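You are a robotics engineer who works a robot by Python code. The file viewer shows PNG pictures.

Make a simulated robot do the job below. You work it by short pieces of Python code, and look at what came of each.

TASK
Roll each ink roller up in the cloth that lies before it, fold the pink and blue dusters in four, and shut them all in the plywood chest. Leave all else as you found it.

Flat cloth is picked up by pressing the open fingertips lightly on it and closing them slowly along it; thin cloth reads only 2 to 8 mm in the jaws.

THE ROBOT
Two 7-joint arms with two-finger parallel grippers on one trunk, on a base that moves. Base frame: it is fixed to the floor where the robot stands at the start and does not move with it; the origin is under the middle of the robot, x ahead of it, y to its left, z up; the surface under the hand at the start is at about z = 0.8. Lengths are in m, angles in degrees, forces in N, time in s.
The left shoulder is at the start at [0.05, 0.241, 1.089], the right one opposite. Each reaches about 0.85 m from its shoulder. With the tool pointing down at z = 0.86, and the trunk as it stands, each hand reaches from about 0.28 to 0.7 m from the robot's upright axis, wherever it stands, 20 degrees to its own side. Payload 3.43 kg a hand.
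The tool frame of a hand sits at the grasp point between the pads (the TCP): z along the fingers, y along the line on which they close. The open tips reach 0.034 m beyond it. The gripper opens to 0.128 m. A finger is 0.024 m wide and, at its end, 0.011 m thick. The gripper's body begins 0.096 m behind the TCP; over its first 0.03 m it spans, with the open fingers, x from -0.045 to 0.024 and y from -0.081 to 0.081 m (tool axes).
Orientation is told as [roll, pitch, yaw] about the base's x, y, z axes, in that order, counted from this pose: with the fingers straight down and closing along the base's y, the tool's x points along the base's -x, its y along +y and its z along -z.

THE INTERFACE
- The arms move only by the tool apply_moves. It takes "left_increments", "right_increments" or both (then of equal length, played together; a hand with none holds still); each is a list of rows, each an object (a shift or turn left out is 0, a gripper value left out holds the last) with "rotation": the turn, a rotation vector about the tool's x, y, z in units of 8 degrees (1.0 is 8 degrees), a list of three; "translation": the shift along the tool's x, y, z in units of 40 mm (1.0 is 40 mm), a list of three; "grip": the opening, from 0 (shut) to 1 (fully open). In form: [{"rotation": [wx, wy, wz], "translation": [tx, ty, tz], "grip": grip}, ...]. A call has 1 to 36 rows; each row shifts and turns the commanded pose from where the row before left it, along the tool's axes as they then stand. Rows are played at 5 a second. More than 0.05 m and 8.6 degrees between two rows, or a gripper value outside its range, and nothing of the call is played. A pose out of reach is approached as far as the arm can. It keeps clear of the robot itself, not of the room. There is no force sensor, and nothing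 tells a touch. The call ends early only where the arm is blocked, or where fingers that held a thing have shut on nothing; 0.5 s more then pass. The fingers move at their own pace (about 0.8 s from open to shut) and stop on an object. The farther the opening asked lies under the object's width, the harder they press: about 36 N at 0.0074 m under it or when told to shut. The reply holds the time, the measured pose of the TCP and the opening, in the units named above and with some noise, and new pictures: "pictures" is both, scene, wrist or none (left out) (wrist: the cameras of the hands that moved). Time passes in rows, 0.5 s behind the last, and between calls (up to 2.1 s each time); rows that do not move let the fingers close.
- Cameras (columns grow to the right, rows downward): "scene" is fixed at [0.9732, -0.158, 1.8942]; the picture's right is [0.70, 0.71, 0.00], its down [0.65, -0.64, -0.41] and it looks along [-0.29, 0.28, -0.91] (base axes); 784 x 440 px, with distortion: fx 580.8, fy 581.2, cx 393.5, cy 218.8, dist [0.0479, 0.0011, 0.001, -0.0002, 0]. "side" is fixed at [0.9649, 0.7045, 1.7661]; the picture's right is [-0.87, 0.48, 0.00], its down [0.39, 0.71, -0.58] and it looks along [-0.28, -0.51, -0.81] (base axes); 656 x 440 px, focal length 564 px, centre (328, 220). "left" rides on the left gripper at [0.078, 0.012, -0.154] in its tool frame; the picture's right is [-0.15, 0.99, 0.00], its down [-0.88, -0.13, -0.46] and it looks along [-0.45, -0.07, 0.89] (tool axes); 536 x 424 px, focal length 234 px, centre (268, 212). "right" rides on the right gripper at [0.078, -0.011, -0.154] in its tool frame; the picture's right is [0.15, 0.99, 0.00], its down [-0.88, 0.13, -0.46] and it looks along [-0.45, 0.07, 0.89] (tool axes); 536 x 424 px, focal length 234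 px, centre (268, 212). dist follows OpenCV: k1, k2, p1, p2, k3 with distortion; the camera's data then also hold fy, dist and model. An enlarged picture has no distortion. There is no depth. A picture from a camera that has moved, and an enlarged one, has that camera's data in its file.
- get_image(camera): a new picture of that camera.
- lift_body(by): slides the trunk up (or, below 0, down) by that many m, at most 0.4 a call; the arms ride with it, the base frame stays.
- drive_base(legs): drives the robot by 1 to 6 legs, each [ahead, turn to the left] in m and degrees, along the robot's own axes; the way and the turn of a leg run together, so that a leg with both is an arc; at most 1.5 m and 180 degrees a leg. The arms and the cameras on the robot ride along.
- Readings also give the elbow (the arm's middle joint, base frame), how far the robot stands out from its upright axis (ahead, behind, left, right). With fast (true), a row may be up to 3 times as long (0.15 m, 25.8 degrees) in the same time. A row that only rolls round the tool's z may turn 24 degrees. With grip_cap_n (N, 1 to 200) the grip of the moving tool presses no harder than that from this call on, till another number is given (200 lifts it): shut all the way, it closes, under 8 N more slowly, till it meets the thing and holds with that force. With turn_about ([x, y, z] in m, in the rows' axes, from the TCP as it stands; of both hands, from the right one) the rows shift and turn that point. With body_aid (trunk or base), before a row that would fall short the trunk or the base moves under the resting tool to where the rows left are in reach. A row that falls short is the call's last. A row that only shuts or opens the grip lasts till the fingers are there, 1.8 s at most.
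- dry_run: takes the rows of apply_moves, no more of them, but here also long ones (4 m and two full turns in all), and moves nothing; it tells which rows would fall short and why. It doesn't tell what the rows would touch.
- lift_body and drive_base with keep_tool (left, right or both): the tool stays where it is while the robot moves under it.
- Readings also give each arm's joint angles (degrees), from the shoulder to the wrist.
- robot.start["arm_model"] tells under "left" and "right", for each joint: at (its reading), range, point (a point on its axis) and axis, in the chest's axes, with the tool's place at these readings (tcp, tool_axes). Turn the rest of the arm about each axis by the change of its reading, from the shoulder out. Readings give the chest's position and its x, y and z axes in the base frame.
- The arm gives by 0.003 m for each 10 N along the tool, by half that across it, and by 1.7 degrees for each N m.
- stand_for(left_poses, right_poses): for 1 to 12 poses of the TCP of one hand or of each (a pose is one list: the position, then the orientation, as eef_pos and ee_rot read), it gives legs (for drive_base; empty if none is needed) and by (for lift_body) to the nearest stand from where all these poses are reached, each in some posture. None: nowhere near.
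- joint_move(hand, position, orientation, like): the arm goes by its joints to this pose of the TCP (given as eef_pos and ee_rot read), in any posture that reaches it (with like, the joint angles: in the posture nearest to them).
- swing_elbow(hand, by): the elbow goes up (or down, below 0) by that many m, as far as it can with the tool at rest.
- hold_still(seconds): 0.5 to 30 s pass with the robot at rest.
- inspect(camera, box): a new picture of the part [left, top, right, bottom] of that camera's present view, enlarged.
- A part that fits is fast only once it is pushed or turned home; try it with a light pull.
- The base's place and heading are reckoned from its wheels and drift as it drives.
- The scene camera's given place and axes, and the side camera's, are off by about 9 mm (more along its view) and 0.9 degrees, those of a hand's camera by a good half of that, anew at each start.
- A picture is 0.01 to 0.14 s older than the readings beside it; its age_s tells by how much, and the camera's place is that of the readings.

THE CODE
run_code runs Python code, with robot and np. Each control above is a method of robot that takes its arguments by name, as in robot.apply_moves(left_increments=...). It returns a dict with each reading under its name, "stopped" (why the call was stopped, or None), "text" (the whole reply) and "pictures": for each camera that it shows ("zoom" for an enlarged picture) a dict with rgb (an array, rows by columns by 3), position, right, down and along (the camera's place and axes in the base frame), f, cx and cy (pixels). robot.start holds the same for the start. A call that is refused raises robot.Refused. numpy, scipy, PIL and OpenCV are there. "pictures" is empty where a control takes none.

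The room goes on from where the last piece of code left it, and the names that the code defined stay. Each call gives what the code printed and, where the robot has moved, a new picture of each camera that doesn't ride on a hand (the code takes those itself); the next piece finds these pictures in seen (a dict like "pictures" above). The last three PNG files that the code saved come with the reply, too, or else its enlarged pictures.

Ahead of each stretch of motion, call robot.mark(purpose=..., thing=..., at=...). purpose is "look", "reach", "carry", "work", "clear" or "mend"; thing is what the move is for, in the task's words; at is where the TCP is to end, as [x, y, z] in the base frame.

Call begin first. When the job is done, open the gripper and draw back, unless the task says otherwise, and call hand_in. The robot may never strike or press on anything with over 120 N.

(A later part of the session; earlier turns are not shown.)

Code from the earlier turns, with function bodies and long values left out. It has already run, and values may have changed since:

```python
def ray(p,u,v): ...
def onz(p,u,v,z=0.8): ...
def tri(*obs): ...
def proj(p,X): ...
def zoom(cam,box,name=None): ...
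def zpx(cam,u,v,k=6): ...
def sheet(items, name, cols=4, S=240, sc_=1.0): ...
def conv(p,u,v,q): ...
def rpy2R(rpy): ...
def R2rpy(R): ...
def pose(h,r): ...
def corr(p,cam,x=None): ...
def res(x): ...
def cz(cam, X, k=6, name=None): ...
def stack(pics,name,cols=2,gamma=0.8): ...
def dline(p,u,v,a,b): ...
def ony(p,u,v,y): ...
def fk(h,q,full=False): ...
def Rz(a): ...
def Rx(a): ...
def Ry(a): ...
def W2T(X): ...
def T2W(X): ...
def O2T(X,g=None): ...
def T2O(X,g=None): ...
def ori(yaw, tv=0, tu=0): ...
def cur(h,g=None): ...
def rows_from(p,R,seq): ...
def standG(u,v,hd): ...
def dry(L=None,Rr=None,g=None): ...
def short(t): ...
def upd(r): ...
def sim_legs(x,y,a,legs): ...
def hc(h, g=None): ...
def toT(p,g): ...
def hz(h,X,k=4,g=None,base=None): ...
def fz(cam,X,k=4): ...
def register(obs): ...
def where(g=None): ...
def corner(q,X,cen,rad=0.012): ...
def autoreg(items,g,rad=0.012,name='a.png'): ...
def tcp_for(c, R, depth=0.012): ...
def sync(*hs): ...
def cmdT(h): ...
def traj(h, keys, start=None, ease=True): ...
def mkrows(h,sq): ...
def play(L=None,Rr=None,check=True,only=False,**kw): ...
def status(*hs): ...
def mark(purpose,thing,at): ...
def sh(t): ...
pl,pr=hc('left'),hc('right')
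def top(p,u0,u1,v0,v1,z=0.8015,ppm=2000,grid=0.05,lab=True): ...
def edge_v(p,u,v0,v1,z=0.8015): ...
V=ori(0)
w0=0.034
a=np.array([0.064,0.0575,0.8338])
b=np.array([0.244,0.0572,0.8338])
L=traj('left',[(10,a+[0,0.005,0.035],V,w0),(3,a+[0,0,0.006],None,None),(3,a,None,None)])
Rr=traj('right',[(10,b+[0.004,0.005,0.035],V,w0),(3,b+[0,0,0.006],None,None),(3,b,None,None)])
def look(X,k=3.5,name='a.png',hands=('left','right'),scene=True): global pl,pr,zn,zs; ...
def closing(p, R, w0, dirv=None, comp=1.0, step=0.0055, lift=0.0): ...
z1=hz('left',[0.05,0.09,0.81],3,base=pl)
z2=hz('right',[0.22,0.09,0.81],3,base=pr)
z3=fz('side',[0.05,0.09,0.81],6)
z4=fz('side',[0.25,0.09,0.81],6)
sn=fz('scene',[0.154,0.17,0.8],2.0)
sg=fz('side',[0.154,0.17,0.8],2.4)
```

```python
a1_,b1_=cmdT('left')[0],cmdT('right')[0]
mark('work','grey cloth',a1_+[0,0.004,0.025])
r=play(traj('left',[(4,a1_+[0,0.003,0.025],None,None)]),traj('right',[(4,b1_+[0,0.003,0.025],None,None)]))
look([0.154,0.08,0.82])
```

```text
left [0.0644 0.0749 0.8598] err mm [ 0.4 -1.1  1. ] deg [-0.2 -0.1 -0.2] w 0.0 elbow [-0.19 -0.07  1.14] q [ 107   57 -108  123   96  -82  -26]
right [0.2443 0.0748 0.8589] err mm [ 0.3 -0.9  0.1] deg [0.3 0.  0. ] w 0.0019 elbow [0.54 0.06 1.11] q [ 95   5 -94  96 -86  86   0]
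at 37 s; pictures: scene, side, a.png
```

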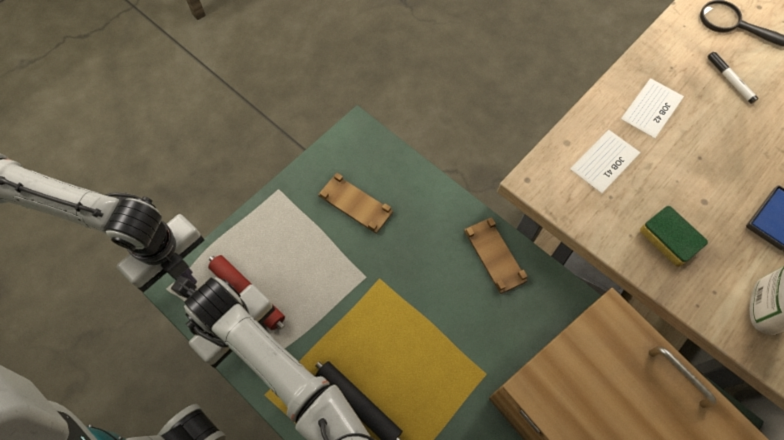

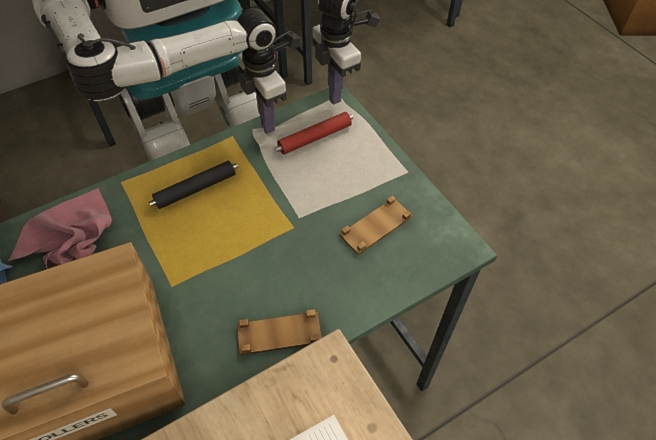

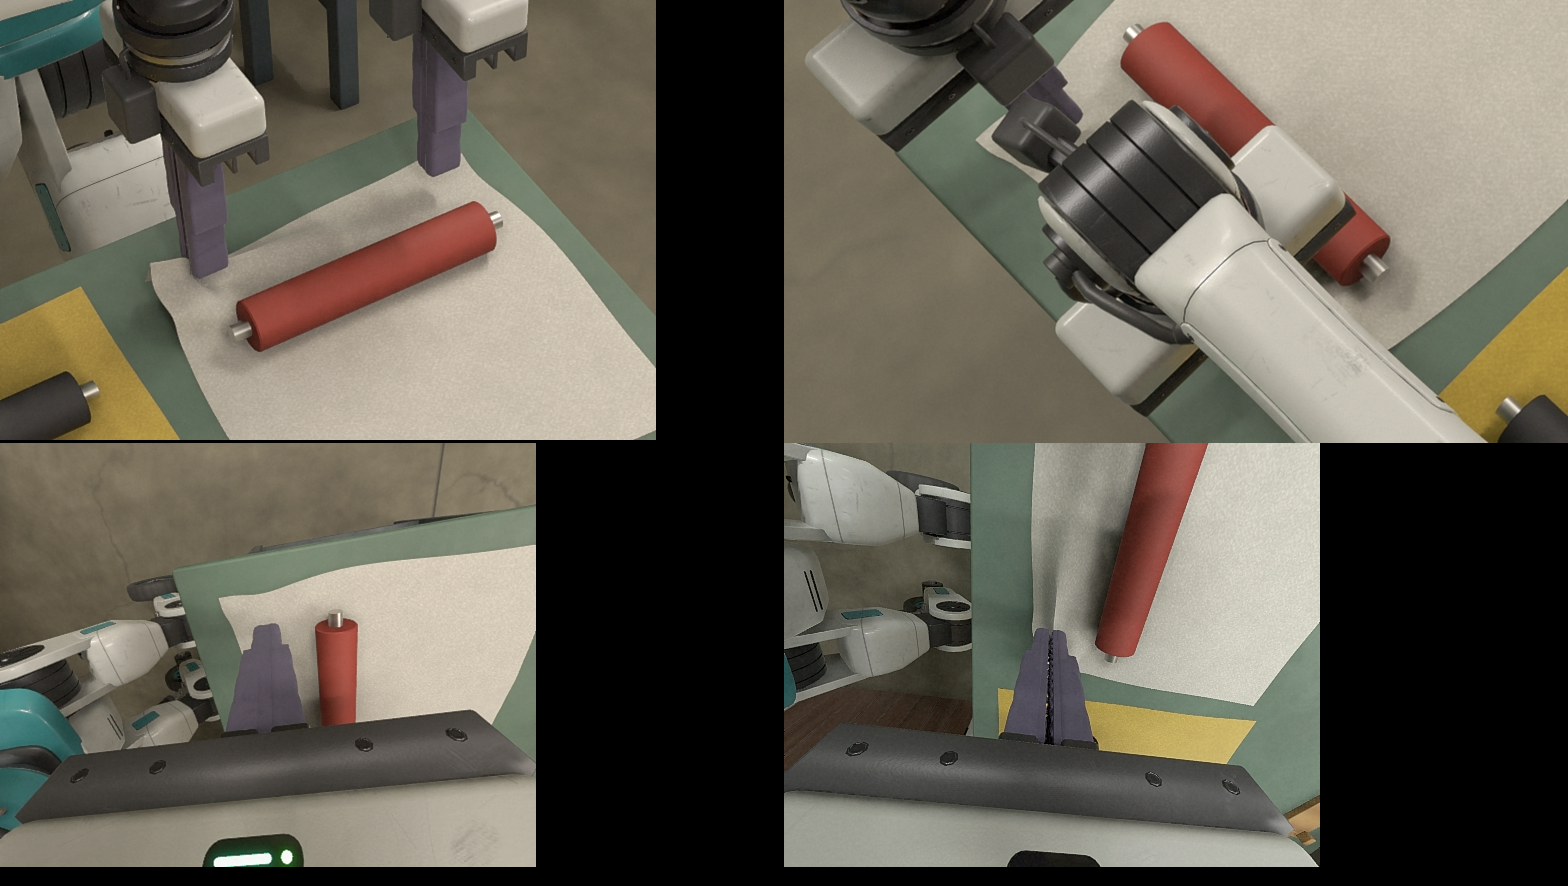

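```python
z1=hz('left',[0.05,0.08,0.81],3,base=pl);z2=hz('right',[0.22,0.075,0.825],3.5,base=pr)
z3=fz('side',[0.05,0.09,0.81],6);z4=fz('side',[0.25,0.07,0.82],6)
stack([z1,z2,z3,z4],'a.png',gamma=1.0)
stack([top(pl,-0.02,0.18,0,0.2,ppm=2500,grid=0.02),top(z3,-0.02,0.18,0,0.2,ppm=2500,grid=0.02)],'b.png',gamma=1)
```

```text
at 37 s; pictures: a.png, b.png
```

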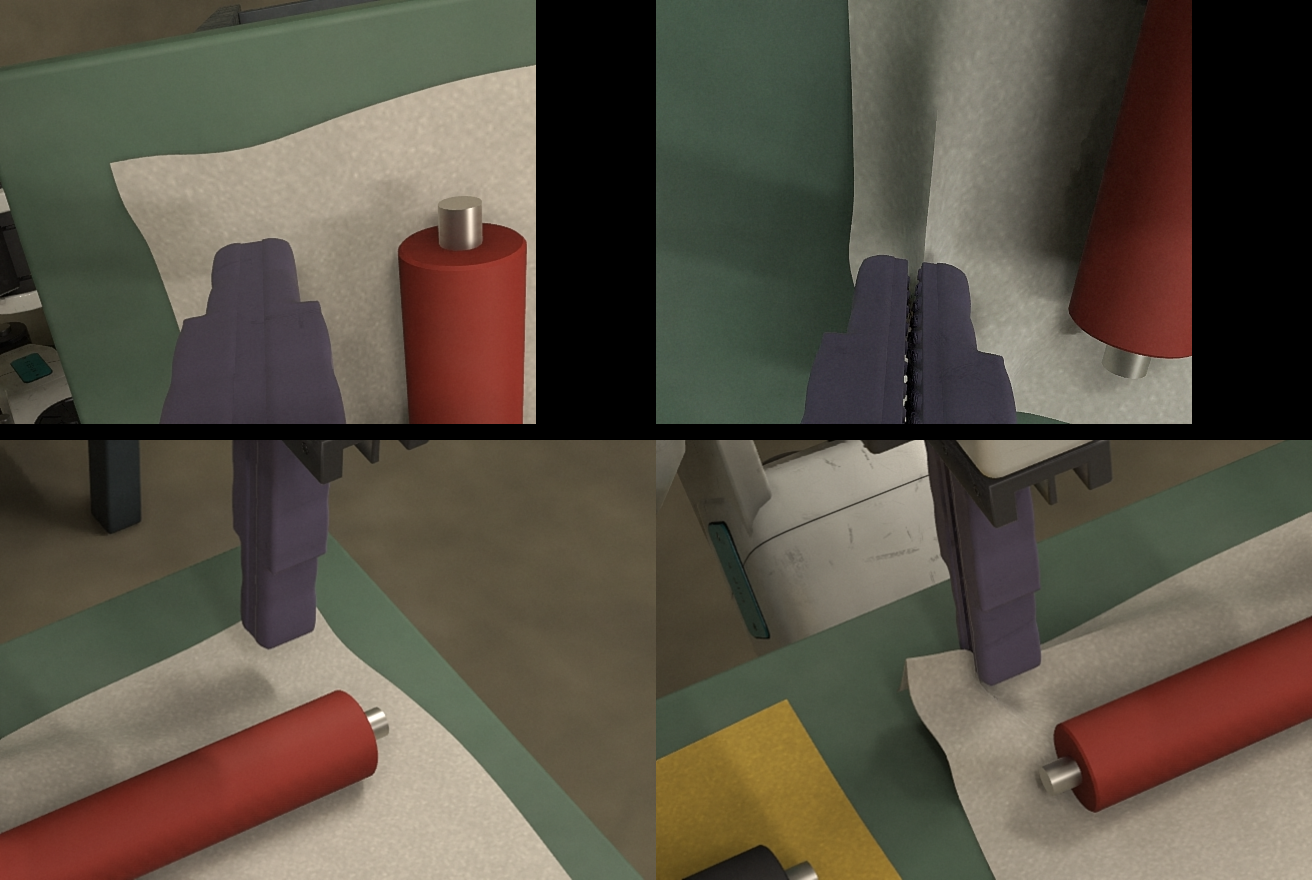

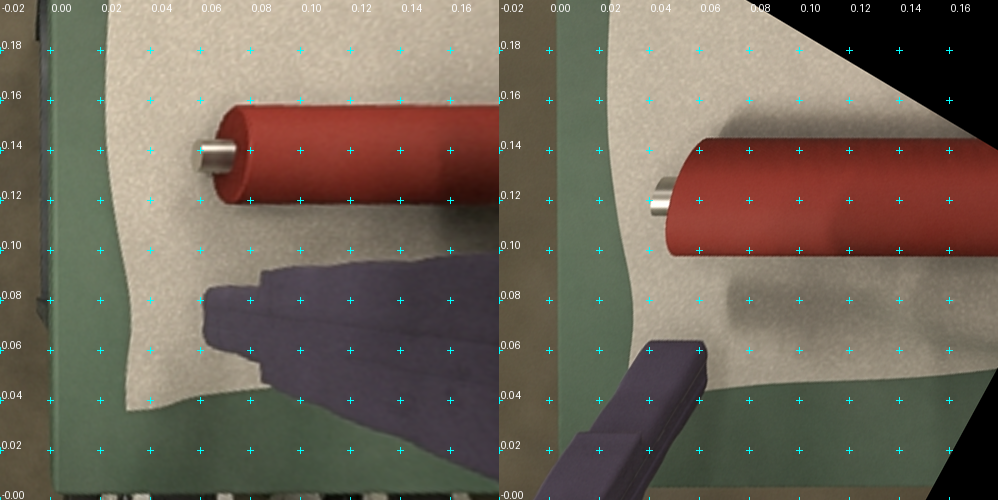

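```python
a=np.array([0.066,0.077,0.8328]);w0=0.048
mark('mend','grey cloth',a)
L=traj('left',[(3,a+[0,0,0.014],None,w0),(4,a,None,None)])+[(a,V,w0)]
r=play(L)
L=[(a+[0,0.001*(i+1),0],V,w0-0.004*(i+1)) for i in range(5)]
r=play(L)
pl=hc('left');z1=hz('left',[0.05,0.08,0.81],3,base=pl);z3=fz('side',[0.05,0.09,0.81],6)
stack([z1,z3],'a.png',gamma=1.0)
```

```text
left [0.0664 0.0765 0.8353] err mm [ 0.4 -0.5  2.5] deg [ 0.   0.3 -0.2] w 0.048 elbow [-0.19 -0.07  1.13] q [ 104   56 -111  122   92  -79  -25]
left [0.0669 0.0807 0.8353] err mm [ 0.9 -1.3  2.5] deg [-0.2  0.1  0.1] w 0.0271 elbow [-0.19 -0.06  1.13] q [ 104   56 -111  121   92  -79  -26]
at 40 s; pictures: scene, side, a.png
```

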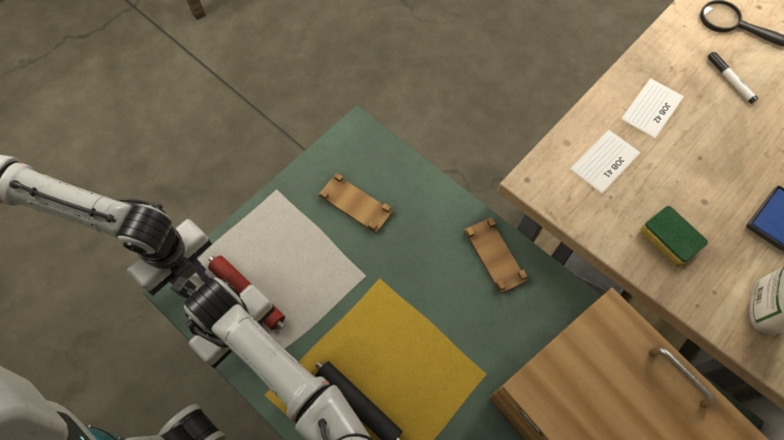

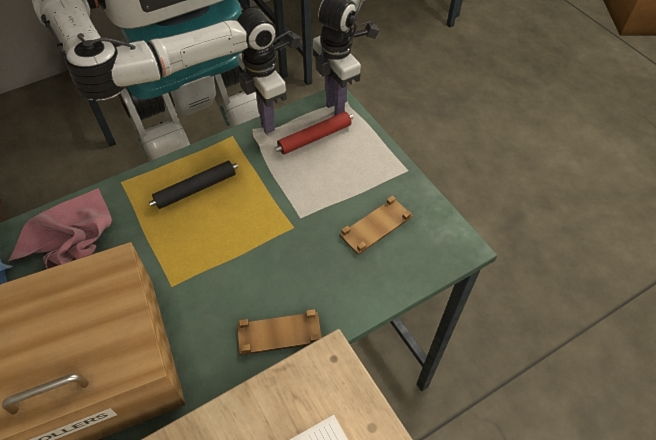

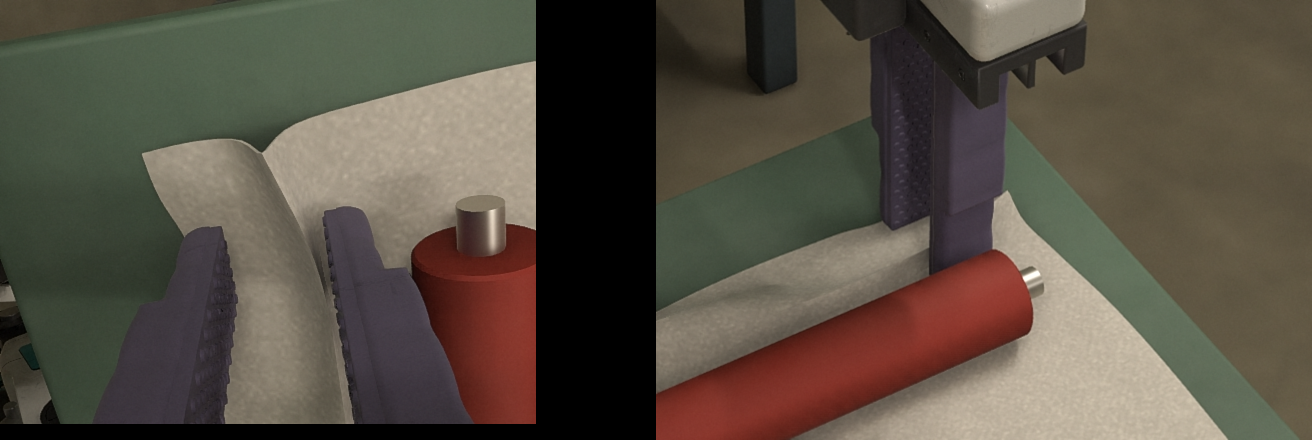

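```python
c=cmdT('left')[0]
L=[(c+[0,0.001*min(i+1,4),0.0003*min(i,4)],V,w) for i,w in enumerate([0.024,0.020,0.016,0.012,0,0,0])]
mark('mend','grey cloth',c+[0,0.004,0.026])
r=play(L)
r=play(traj('left',[(4,[0.066,0.086,0.8588],None,None)]))
look([0.154,0.08,0.82])
```

```text
left [0.0666 0.0853 0.8354] err mm [ 0.6 -0.7  1.4] deg [-0.2 -0.1  0.1] w 0.0019 elbow [-0.19 -0.06  1.13] q [ 104   55 -110  120   93  -79  -26]
left [0.0664 0.0857 0.8594] err mm [ 0.4 -0.3  0.6] deg [-0.2 -0.1  0.1] w 0.0019 elbow [-0.19 -0.07  1.14] q [ 106   56 -108  120   96  -82  -27]
at 44 s; pictures: scene, side, a.png
```

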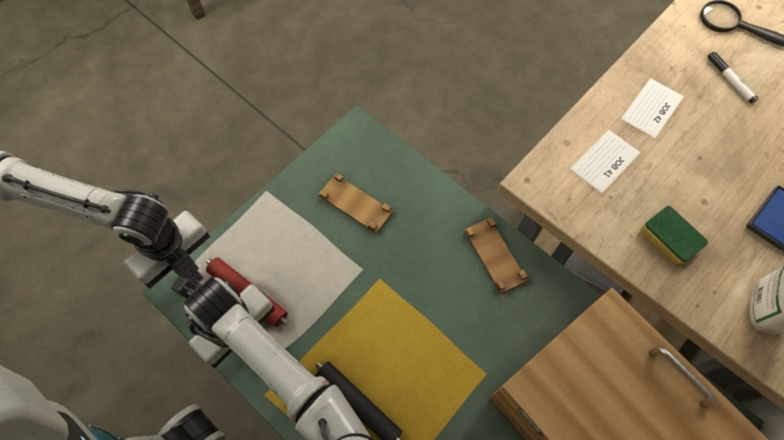

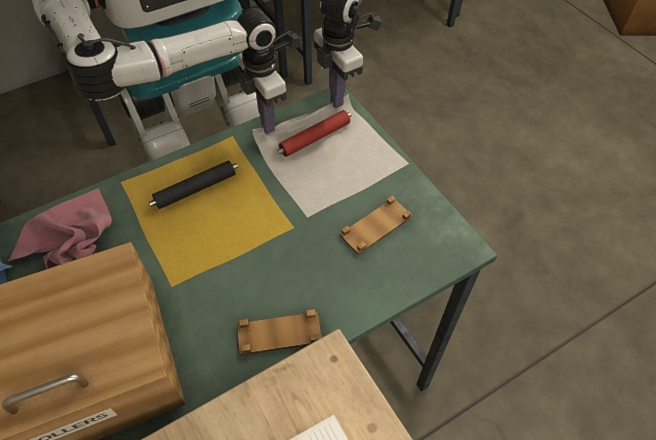

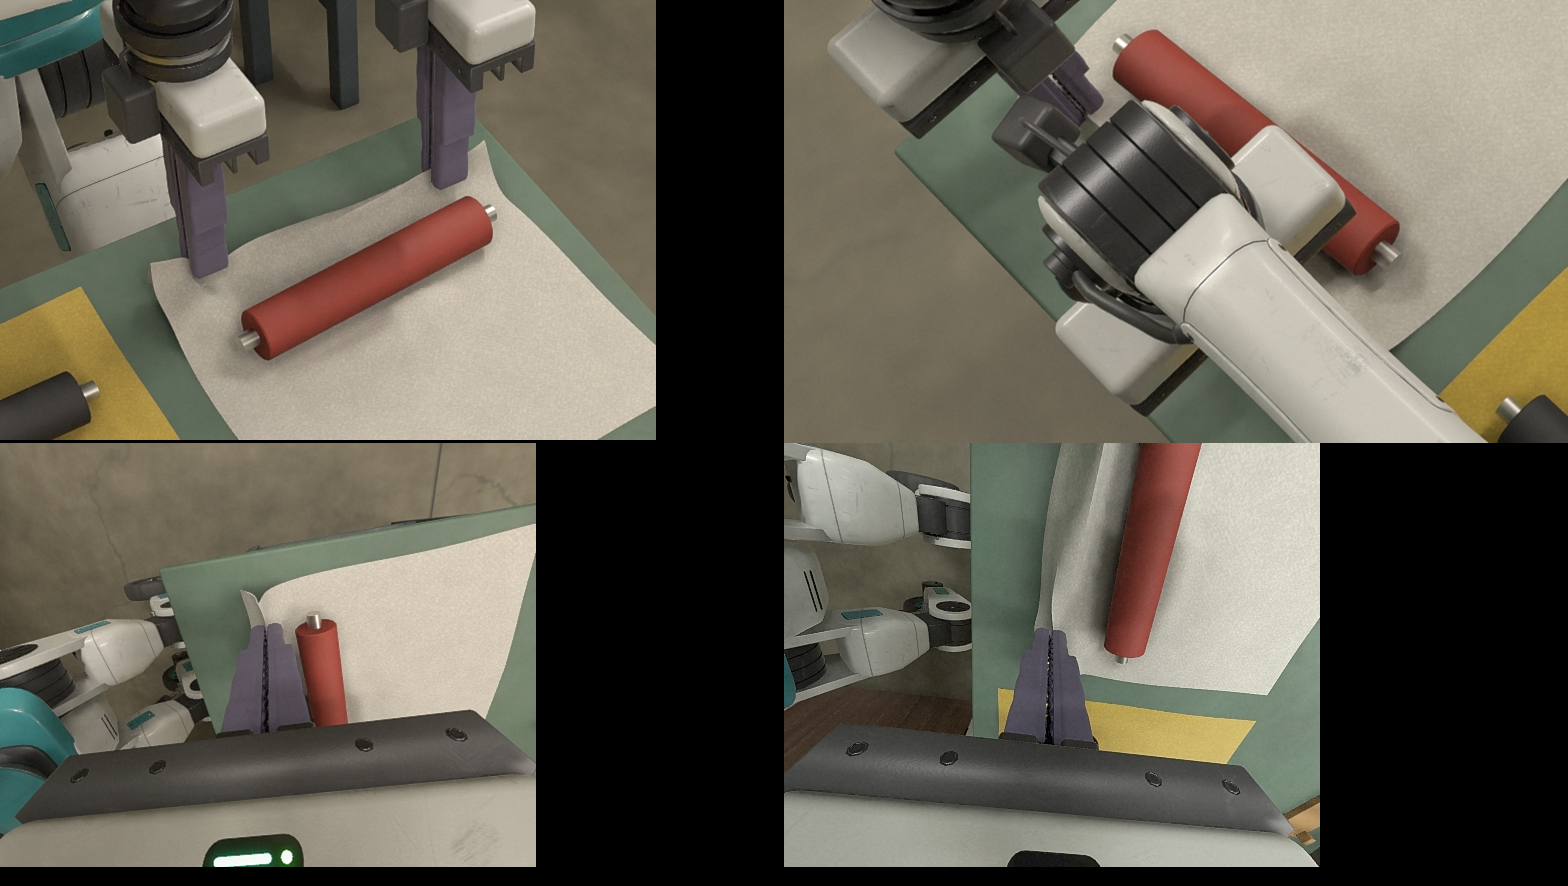

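```python
print(tri((zs,495,212),(zn,1117-784,43)),tri((zs,243,343),(zn,1393-784,258)))
sn=fz('scene',[0.154,0.17,0.8],2.0);sg=fz('side',[0.154,0.17,0.8],2.4)
stack([top(sn,-0.02,0.32,-0.02,0.35,ppm=1500),top(sg,-0.02,0.32,-0.02,0.35,ppm=1500)],'b.png',gamma=1)
z1=hz('left',[0.05,0.09,0.82],3,base=pl);z2=hz('right',[0.18,0.085,0.825],2,base=pr)
stack([z1,z2],'a.png',gamma=1.0)
```

```text
(array([0.0505, 0.1255, 0.8144]), [0.0004336834093646424, 0.00043368340936475176]) (array([0.2542, 0.146 , 0.8187]), [0.0002493057026129278, 0.00024930570261297264])
at 44 s; pictures: b.png, a.png
```

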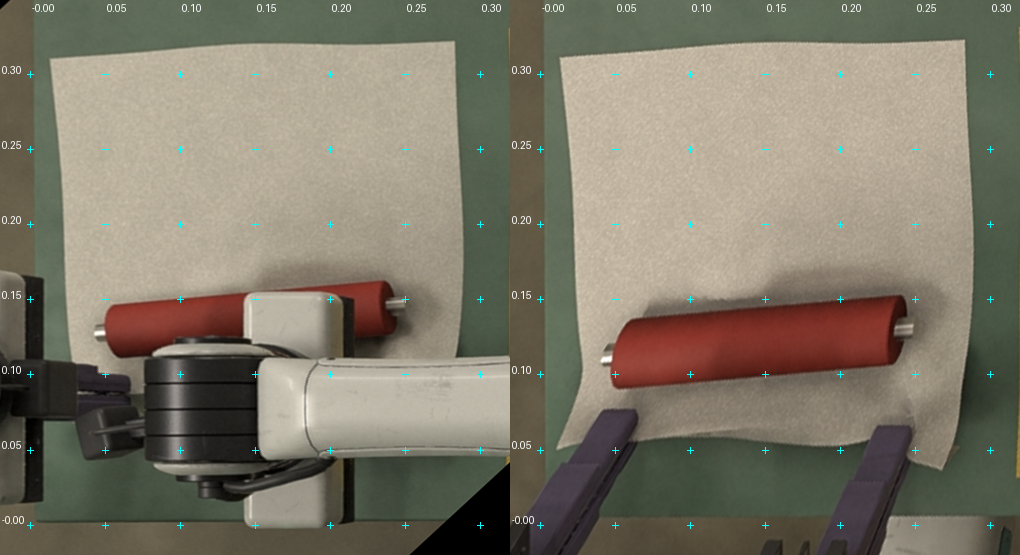

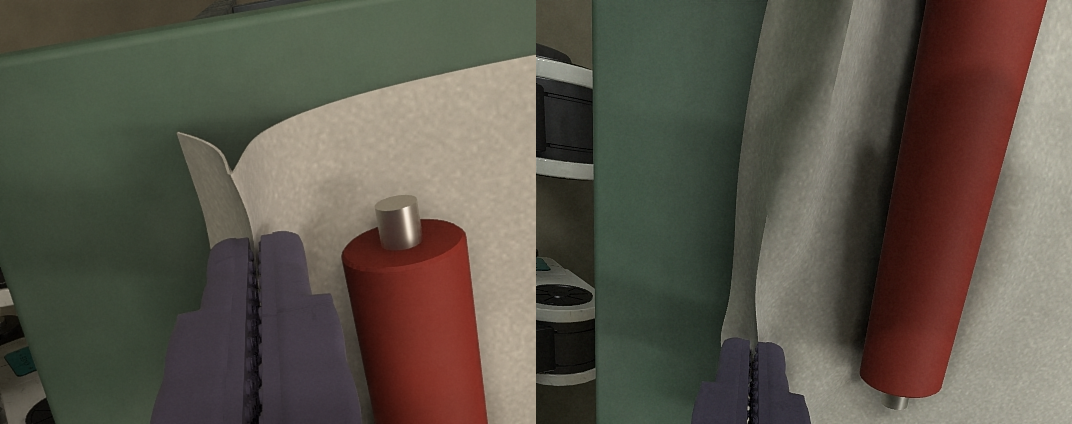

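```python
def tip(u,v,z,R): return np.array([u,v,z])-R[:,2]*0.034
Ra,Rb=ori(0,-8),ori(0,-18)
L=traj('left',[(4,tip(0.065,0.106,0.847,Ra),Ra,None),(6,tip(0.064,0.143,0.846,Rb),Rb,None)])
Rr=traj('right',[(4,tip(0.245,0.112,0.852,Ra),Ra,None),(6,tip(0.246,0.166,0.845,Rb),Rb,None)])
mark('work','grey cloth',L[-1][0])
r=play(L,Rr)
look([0.154,0.14,0.82])
```

```text
left [0.0638 0.1523 0.879 ] err mm [-0.2 -1.2  0.7] deg [ 0.1 -0.2  0.1] w 0.0019 elbow [-0.13 -0.01  1.14] q [ 103   40 -107   85  113  -95  -47]
right [0.2456 0.1769 0.8774] err mm [-0.4  0.4  0.1] deg [0.1 0.1 0. ] w 0.0019 elbow [0.47 0.05 1.1 ] q [ 92  -9 -90  44 -74 102 -36]
at 47 s; pictures: scene, side, a.png
```

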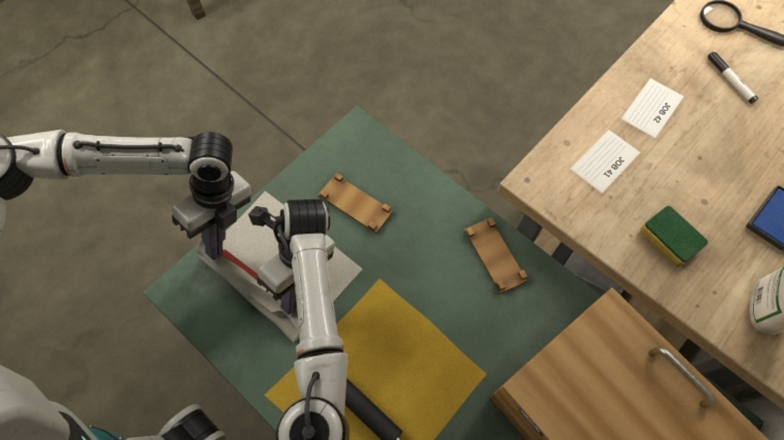

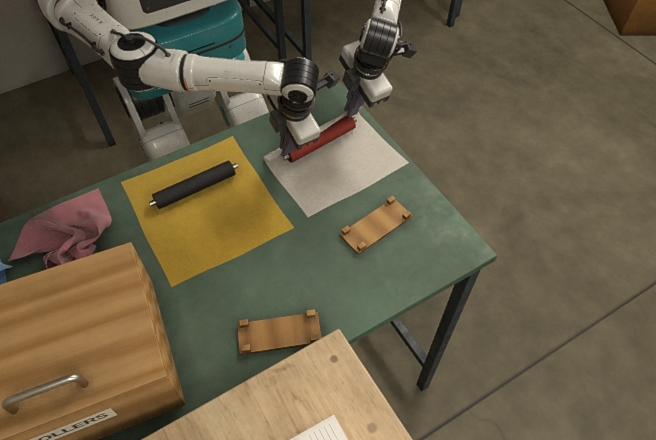

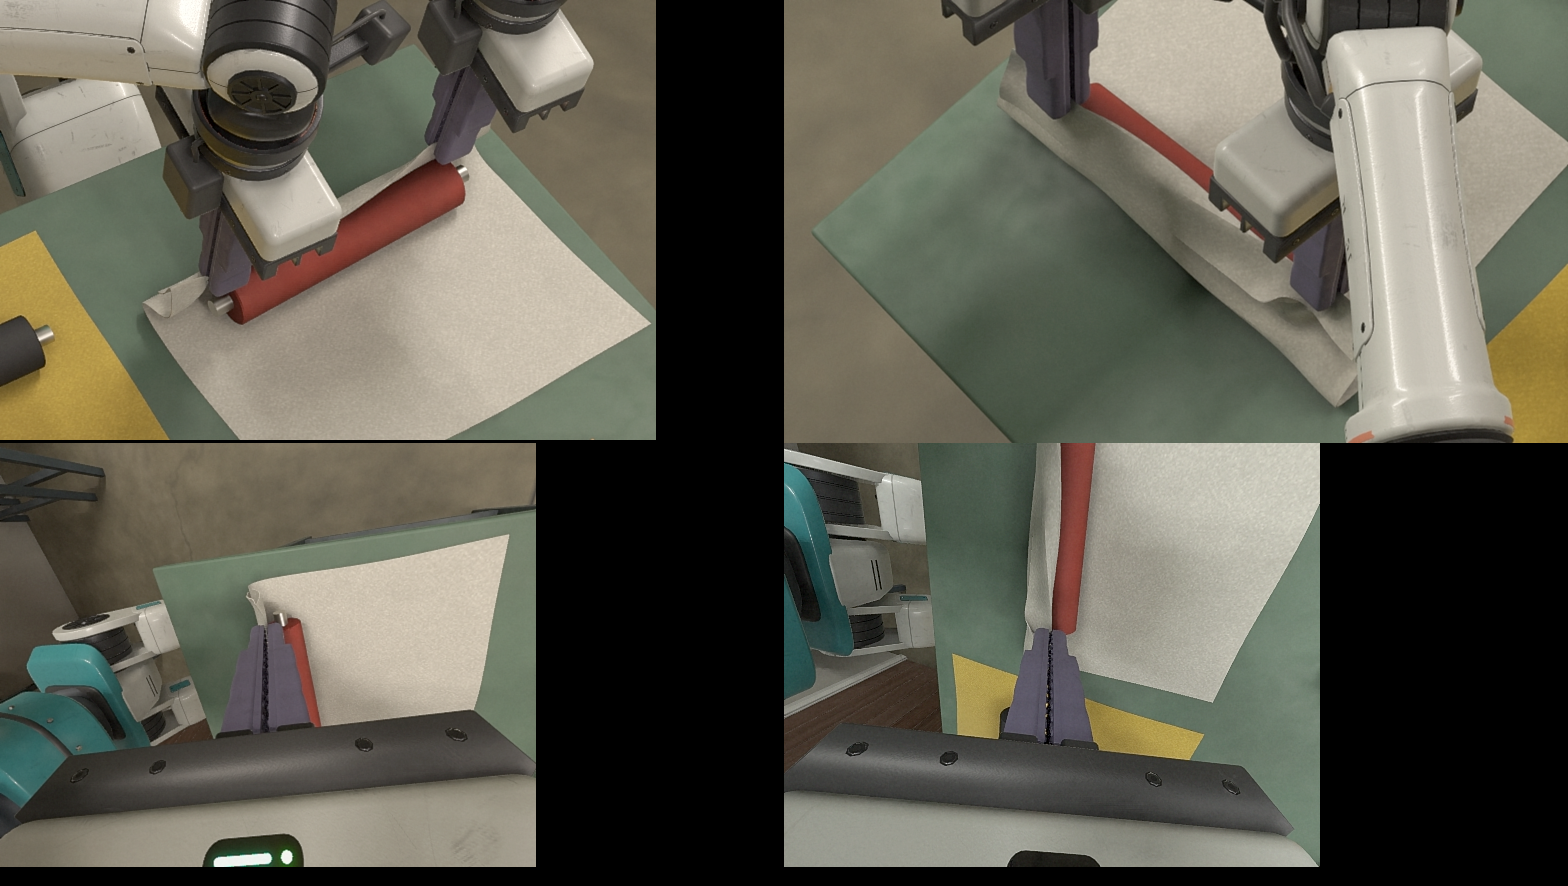

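```python
print(onz(zs,468,173,0.8195),onz(zs,213,307,0.8195),onz(pl,279,616-443,0.8195))
print('far corners',onz(zs,651,323,0.8015),onz(zn,1570-784,148,0.8015),onz(pr,1213-784,702-443,0.8015))
z1=hz('left',[0.04,0.15,0.83],3,base=pl);z2=hz('right',[0.2,0.165,0.835],2,base=pr)
z3=fz('scene',[0.06,0.14,0.83],6);z4=fz('scene',[0.24,0.15,0.83],6)
stack([z1,z2,z3,z4],'a.png',gamma=0.9)
```

```text
[0.0508 0.1495 0.8195] [0.2542 0.1666 0.8195] [0.0549 0.1455 0.8195]
far corners [0.0117 0.3089 0.8015] [0.2762 0.3207 0.8015] [0.2802 0.322  0.8015]
at 47 s; pictures: a.png
```

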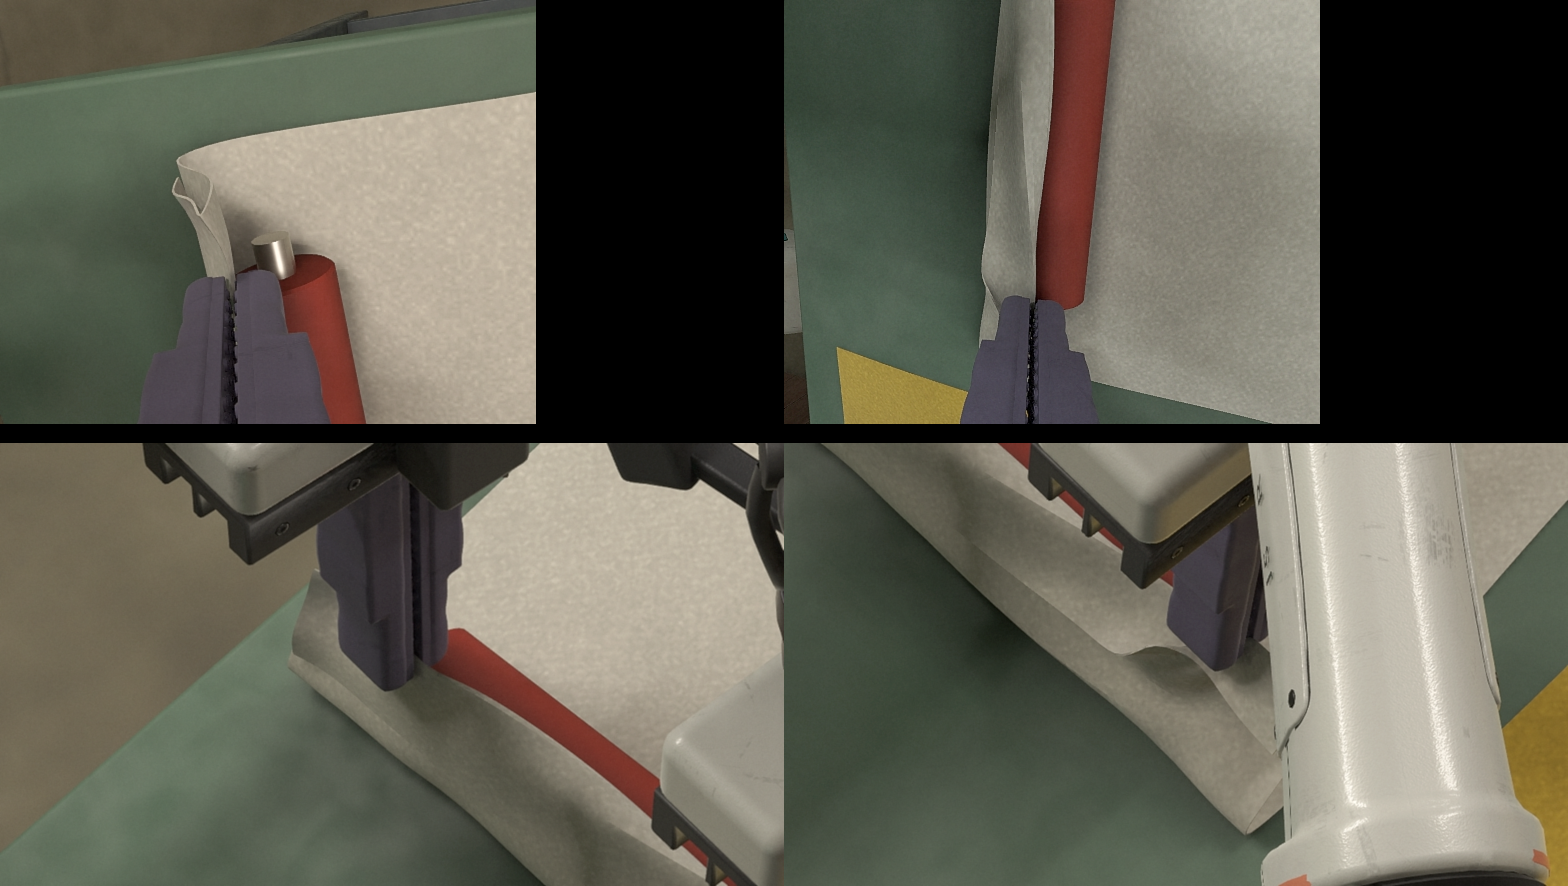

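```python
Rb=ori(0,-12)
L=traj('left',[(4,tip(0.064,0.166,0.845,Rb),Rb,None),(6,tip(0.064,0.188,0.837,Rb),Rb,None)])
Rr=traj('right',[(4,tip(0.246,0.184,0.845,Rb),Rb,None),(6,tip(0.246,0.203,0.837,Rb),Rb,None)])
mark('work','grey cloth',L[-1][0])
r=play(L,Rr)
look([0.154,0.17,0.82])
```

```text
left [0.064  0.1939 0.8707] err mm [-0.  -1.2  0.4] deg [ 0.1 -0.1  0.2] w 0.0019 elbow [-0.11  0.    1.14] q [ 103   37 -108   80  110  -91  -50]
right [0.246  0.2096 0.8705] err mm [ 0.  -0.4  0.2] deg [-0.   0.1  0. ] w 0.0019 elbow [0.46 0.05 1.1 ] q [ 92 -11 -92  38 -78  98 -40]
at 50 s; pictures: scene, side, a.png
```

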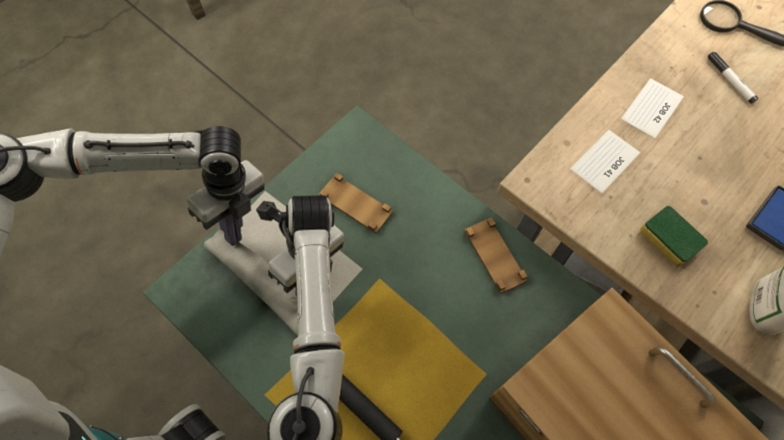

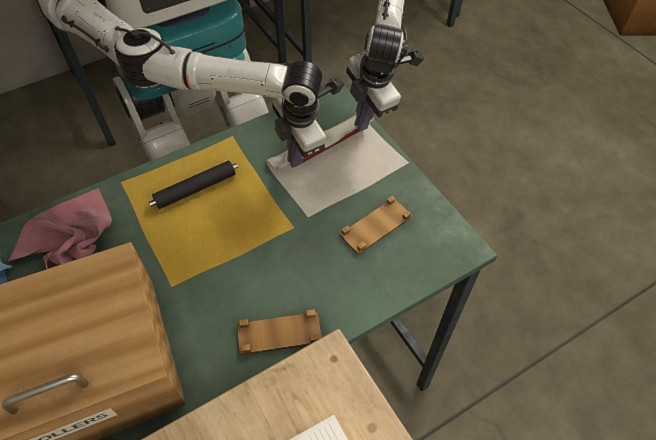

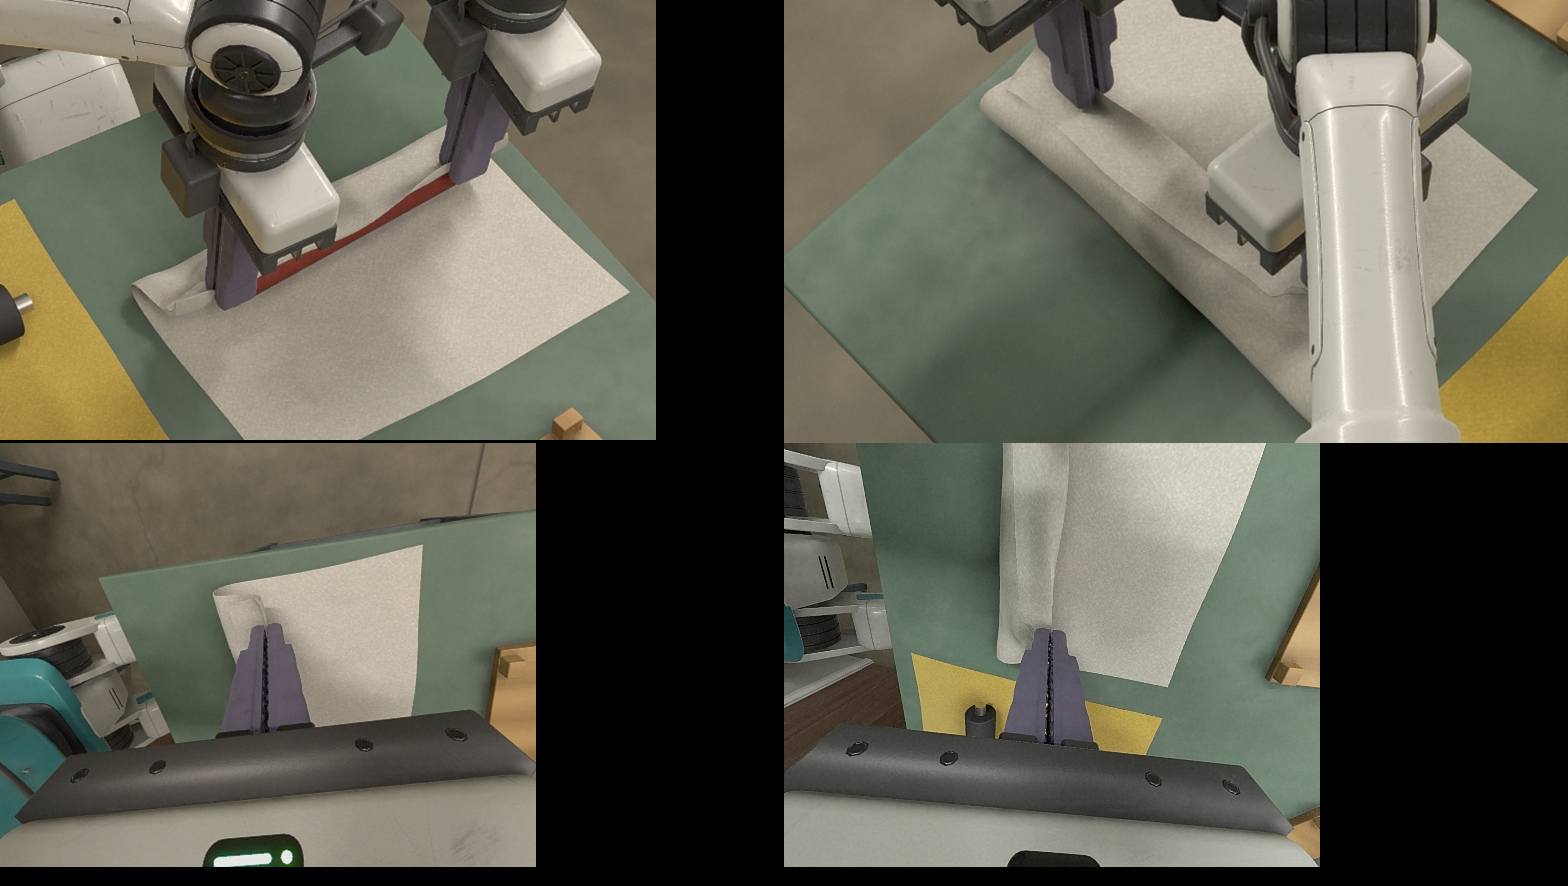

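```python
def release(h,w=0.016,fwd=(0,0.006,0),up=(0,0.004,0.03),n=4):
    p,R=cmdT(h);f=np.array(fwd,float)
    sq=[(p+f*0.3,R,w),(p+f*0.8,R,w),(p+f,R,w)]
    return sq+traj(h,[(n,p+f+np.array(up),None,None)],start=sq[-1])
mark('clear','grey cloth',cmdT('left')[0]+[0,0.01,0.03])
r=play(release('left'),release('right'))
look([0.154,0.18,0.82])
```

```text
left [0.0639 0.2043 0.9008] err mm [-0.1 -0.8  0.5] deg [ 0.1 -0.1  0.2] w 0.0158 elbow [-0.11  0.01  1.15] q [ 104   36 -106   76  111  -95  -51]
right [0.246  0.2207 0.9008] err mm [0.  0.6 0.5] deg [-0.1  0.2  0. ] w 0.0158 elbow [0.44 0.04 1.11] q [ 95 -15 -91  29 -77 102 -45]
at 52 s; pictures: scene, side, a.png
```

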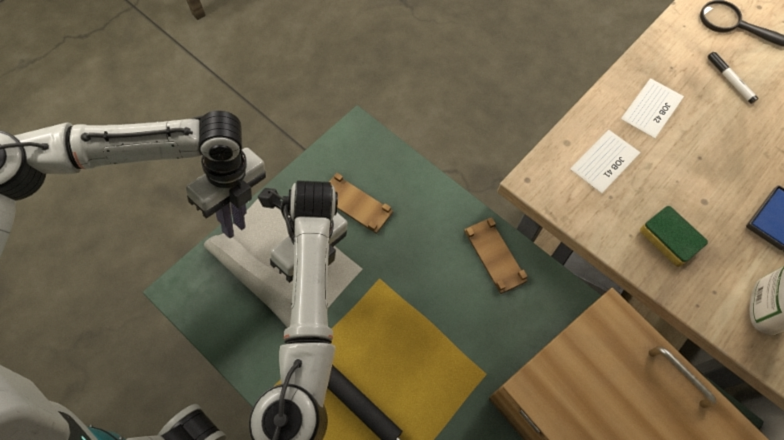

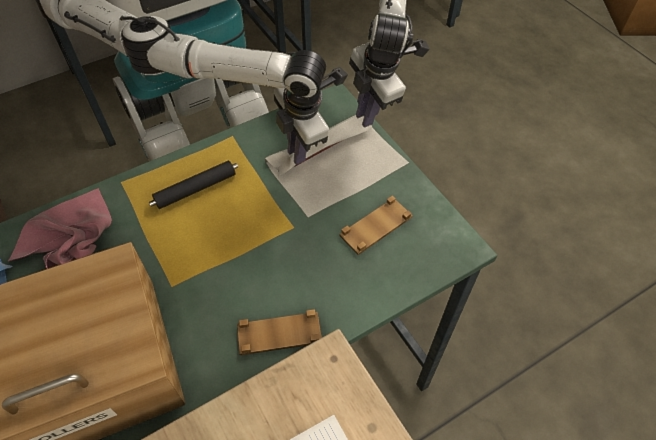

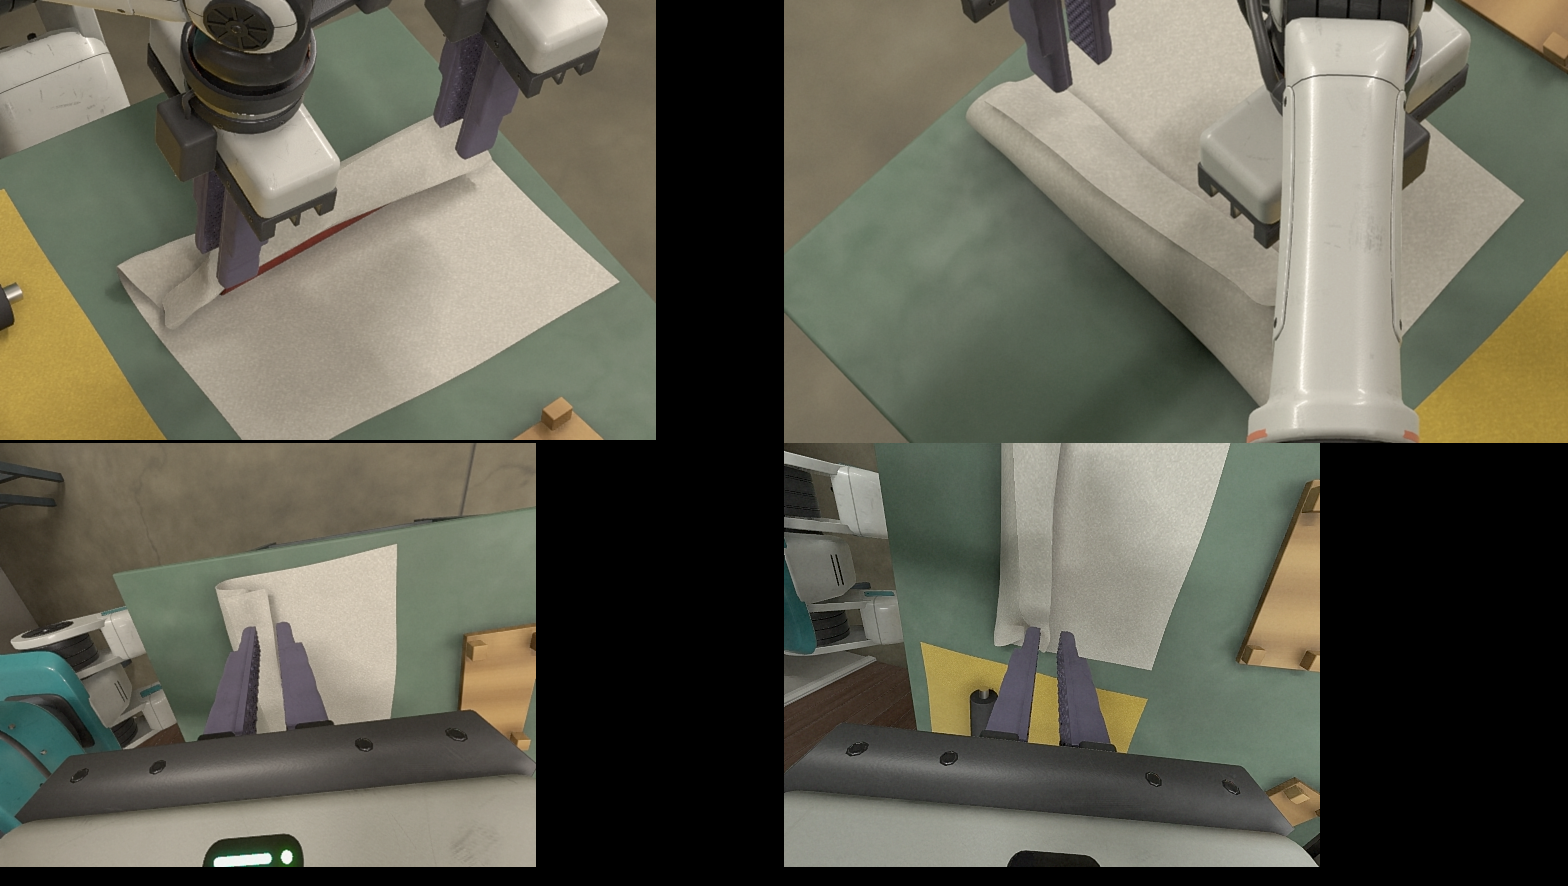

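```python
def tang(p,u,v,zc,r,side):
    # centre (u,v) of a cylinder along u whose silhouette passes this pixel; side=+1: centre lies at +v of the ray
    o,d=ray(p,u,v);X=o+d*(zc-o[2])/d[2];s_=abs(d[2])/np.hypot(d[1],d[2]);return X[0].round(4),(X[1]+side*r/s_).round(4)
print([tang(zs,*w,0.8195,0.0175,-1) for w in[(226,294),(300,254),(365,219)]])
print('rear',[tang(zn,w[0]-784,w[1],0.8195,0.0205,1) for w in[(1040,185),(1110,243),(1200,325)]])
print('top side',[tang(zs,*w,0.8195,0.0215,1) for w in[(345,160),(420,124),(190,237)]])
def rack(c,yaw,tau,s_,d,Rb=0.020,camup=True):
    # c: roller centre, yaw: its axis from u; d: way rolled
    R=Rz(yaw)@ori(-90 if camup else 90,tau);f=Rz(yaw)@np.array([0,1.,0]);t=R[:,2]
    nn=f*np.cos(np.radians(tau))+np.array([0,0,np.sin(np.radians(tau))])
    return np.array(c)+f*d+nn*(Rb+0.012)-(s_-d)*t,R,nn
c=[0.151,0.172,0.8195]
for tau in(65,70,75):
    p0,R,nn=rack(c,5,tau,0.022,0);p1=rack(c,5,tau,0.022,0.09)[0]
    print(tau,p0,p1,(p1+R@[-.012,0,.034]),sh(dry([([0.12,0.19,0.92],ori(-45,20)),(p0+nn*0.03,R),(p0,R),(p1,R)],[([0.4,0.15,0.92],ori(0))]+[([0.543,0.09,0.89],ori(0))]*3)))
```

```text
[(np.float64(0.2416), np.float64(0.1801)), (np.float64(0.1847), np.float64(0.1751)), (np.float64(0.1334), np.float64(0.1706))]
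rear [(np.float64(0.0841), np.float64(0.1639)), (np.float64(0.1377), np.float64(0.1678)), (np.float64(0.2079), np.float64(0.1699))]
top side [(np.float64(0.1173), np.float64(0.1689)), (np.float64(0.0568), np.float64(0.1662)), (np.float64(0.2382), np.float64(0.1762))]
65 [0.1516 0.1656 0.8578] [0.1366 0.3365 0.8198] [0.1344 0.3622 0.7945] every row is in reach
70 [0.1518 0.1623 0.8571] [0.1366 0.3362 0.8263] [0.1342 0.364  0.8034] every row is in reach
75 [0.1521 0.1591 0.8561] [0.1367 0.3353 0.8328] [0.1341 0.365  0.8124] every row is in reach
at 52 s; pictures: scene, side
```

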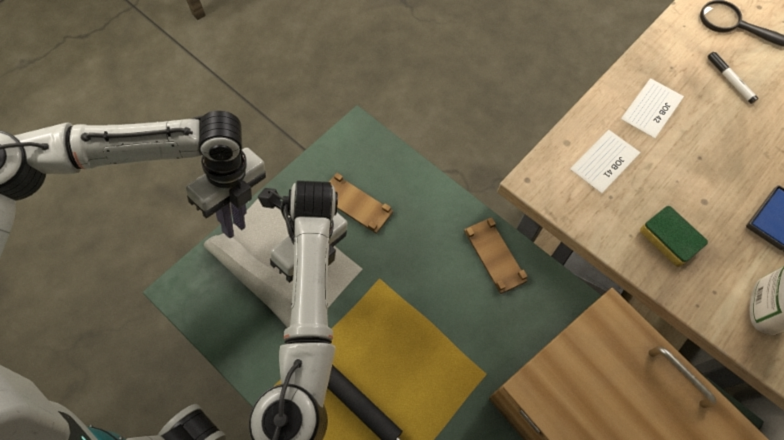

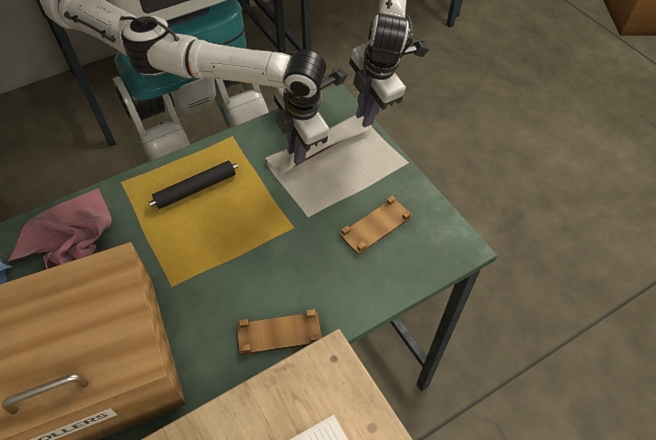

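```python
def handpts(p,R,w):
    Pn=[]
    for sg in(-1,1):
        for x in(-.012,.012):
            Pn+=[[x,sg*w/2,.034],[x,sg*(w/2+.011),.034],[x,sg*(w/2+.016),0.003],[x,sg*(w/2+.016),-.05],[x,sg*(w/2+.02),-.096]]
        for x in(-.024,.024): Pn+=[[x,sg*.081,-.096],[x,sg*.081,-.135]]
        Pn+=[[-.045,sg*.018,-.096],[-.045,sg*.018,-.135],[.098,sg*.025,-.15],[.098,sg*.025,-.18],[0,sg*.045,-.236],[sg*.045,0,-.236],[0,sg*.045,-.17],[sg*.045,0,-.17]]
    return np.array(p)+np.array(Pn)@R.T
def minz(sq): return np.array([handpts(*q)[:,2].min() for q in sq]).round(3)
c=np.array([0.151,0.1715,0.8195]);tau=75
p0,Rk,nn=rack(c,5,tau,0.020,0)
L=traj('left',[(9,[0.10,0.205,0.925],ori(-50,10),0.06),(13,p0+nn*0.035,Rk,0.10),(2,p0+nn*0.015,None,None)])
Rr=traj('right',[(6,[0.36,0.17,0.915],ori(0),None),(10,[0.543,0.08,0.90],ori(0),0.05)])
print(minz(L),minz(Rr))
mark('reach','red ink roller in its cloth',p0)
r=play(L,Rr)
look([0.154,0.18,0.82])
```

```text
[0.865 0.867 0.871 0.876 0.88  0.885 0.886 0.886 0.885 0.884 0.882 0.88  0.879 0.879 0.878 0.878 0.878 0.878 0.877 0.876 0.873 0.869 0.859 0.85 ] [0.865 0.869 0.873 0.877 0.88  0.881 0.881 0.88  0.878 0.876 0.874 0.872 0.87  0.868 0.867 0.866]
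left [0.1516 0.1634 0.8702] err mm [-0.  -0.9  0.1] deg [0.1 0.1 0.1] w 0.0998 elbow [-0.05  0.04  1.1 ] q [  96   23 -136  135    3 -108  -47]
right [0.5432 0.0804 0.8998] err mm [ 0.2  0.4 -0.2] deg [ 0.  -0.1  0. ] w 0.0499 elbow [ 0.8  -0.08  1.12] q [ 99  59 -91 120 -83  94 -29]
at 57 s; pictures: scene, side, a.png
```

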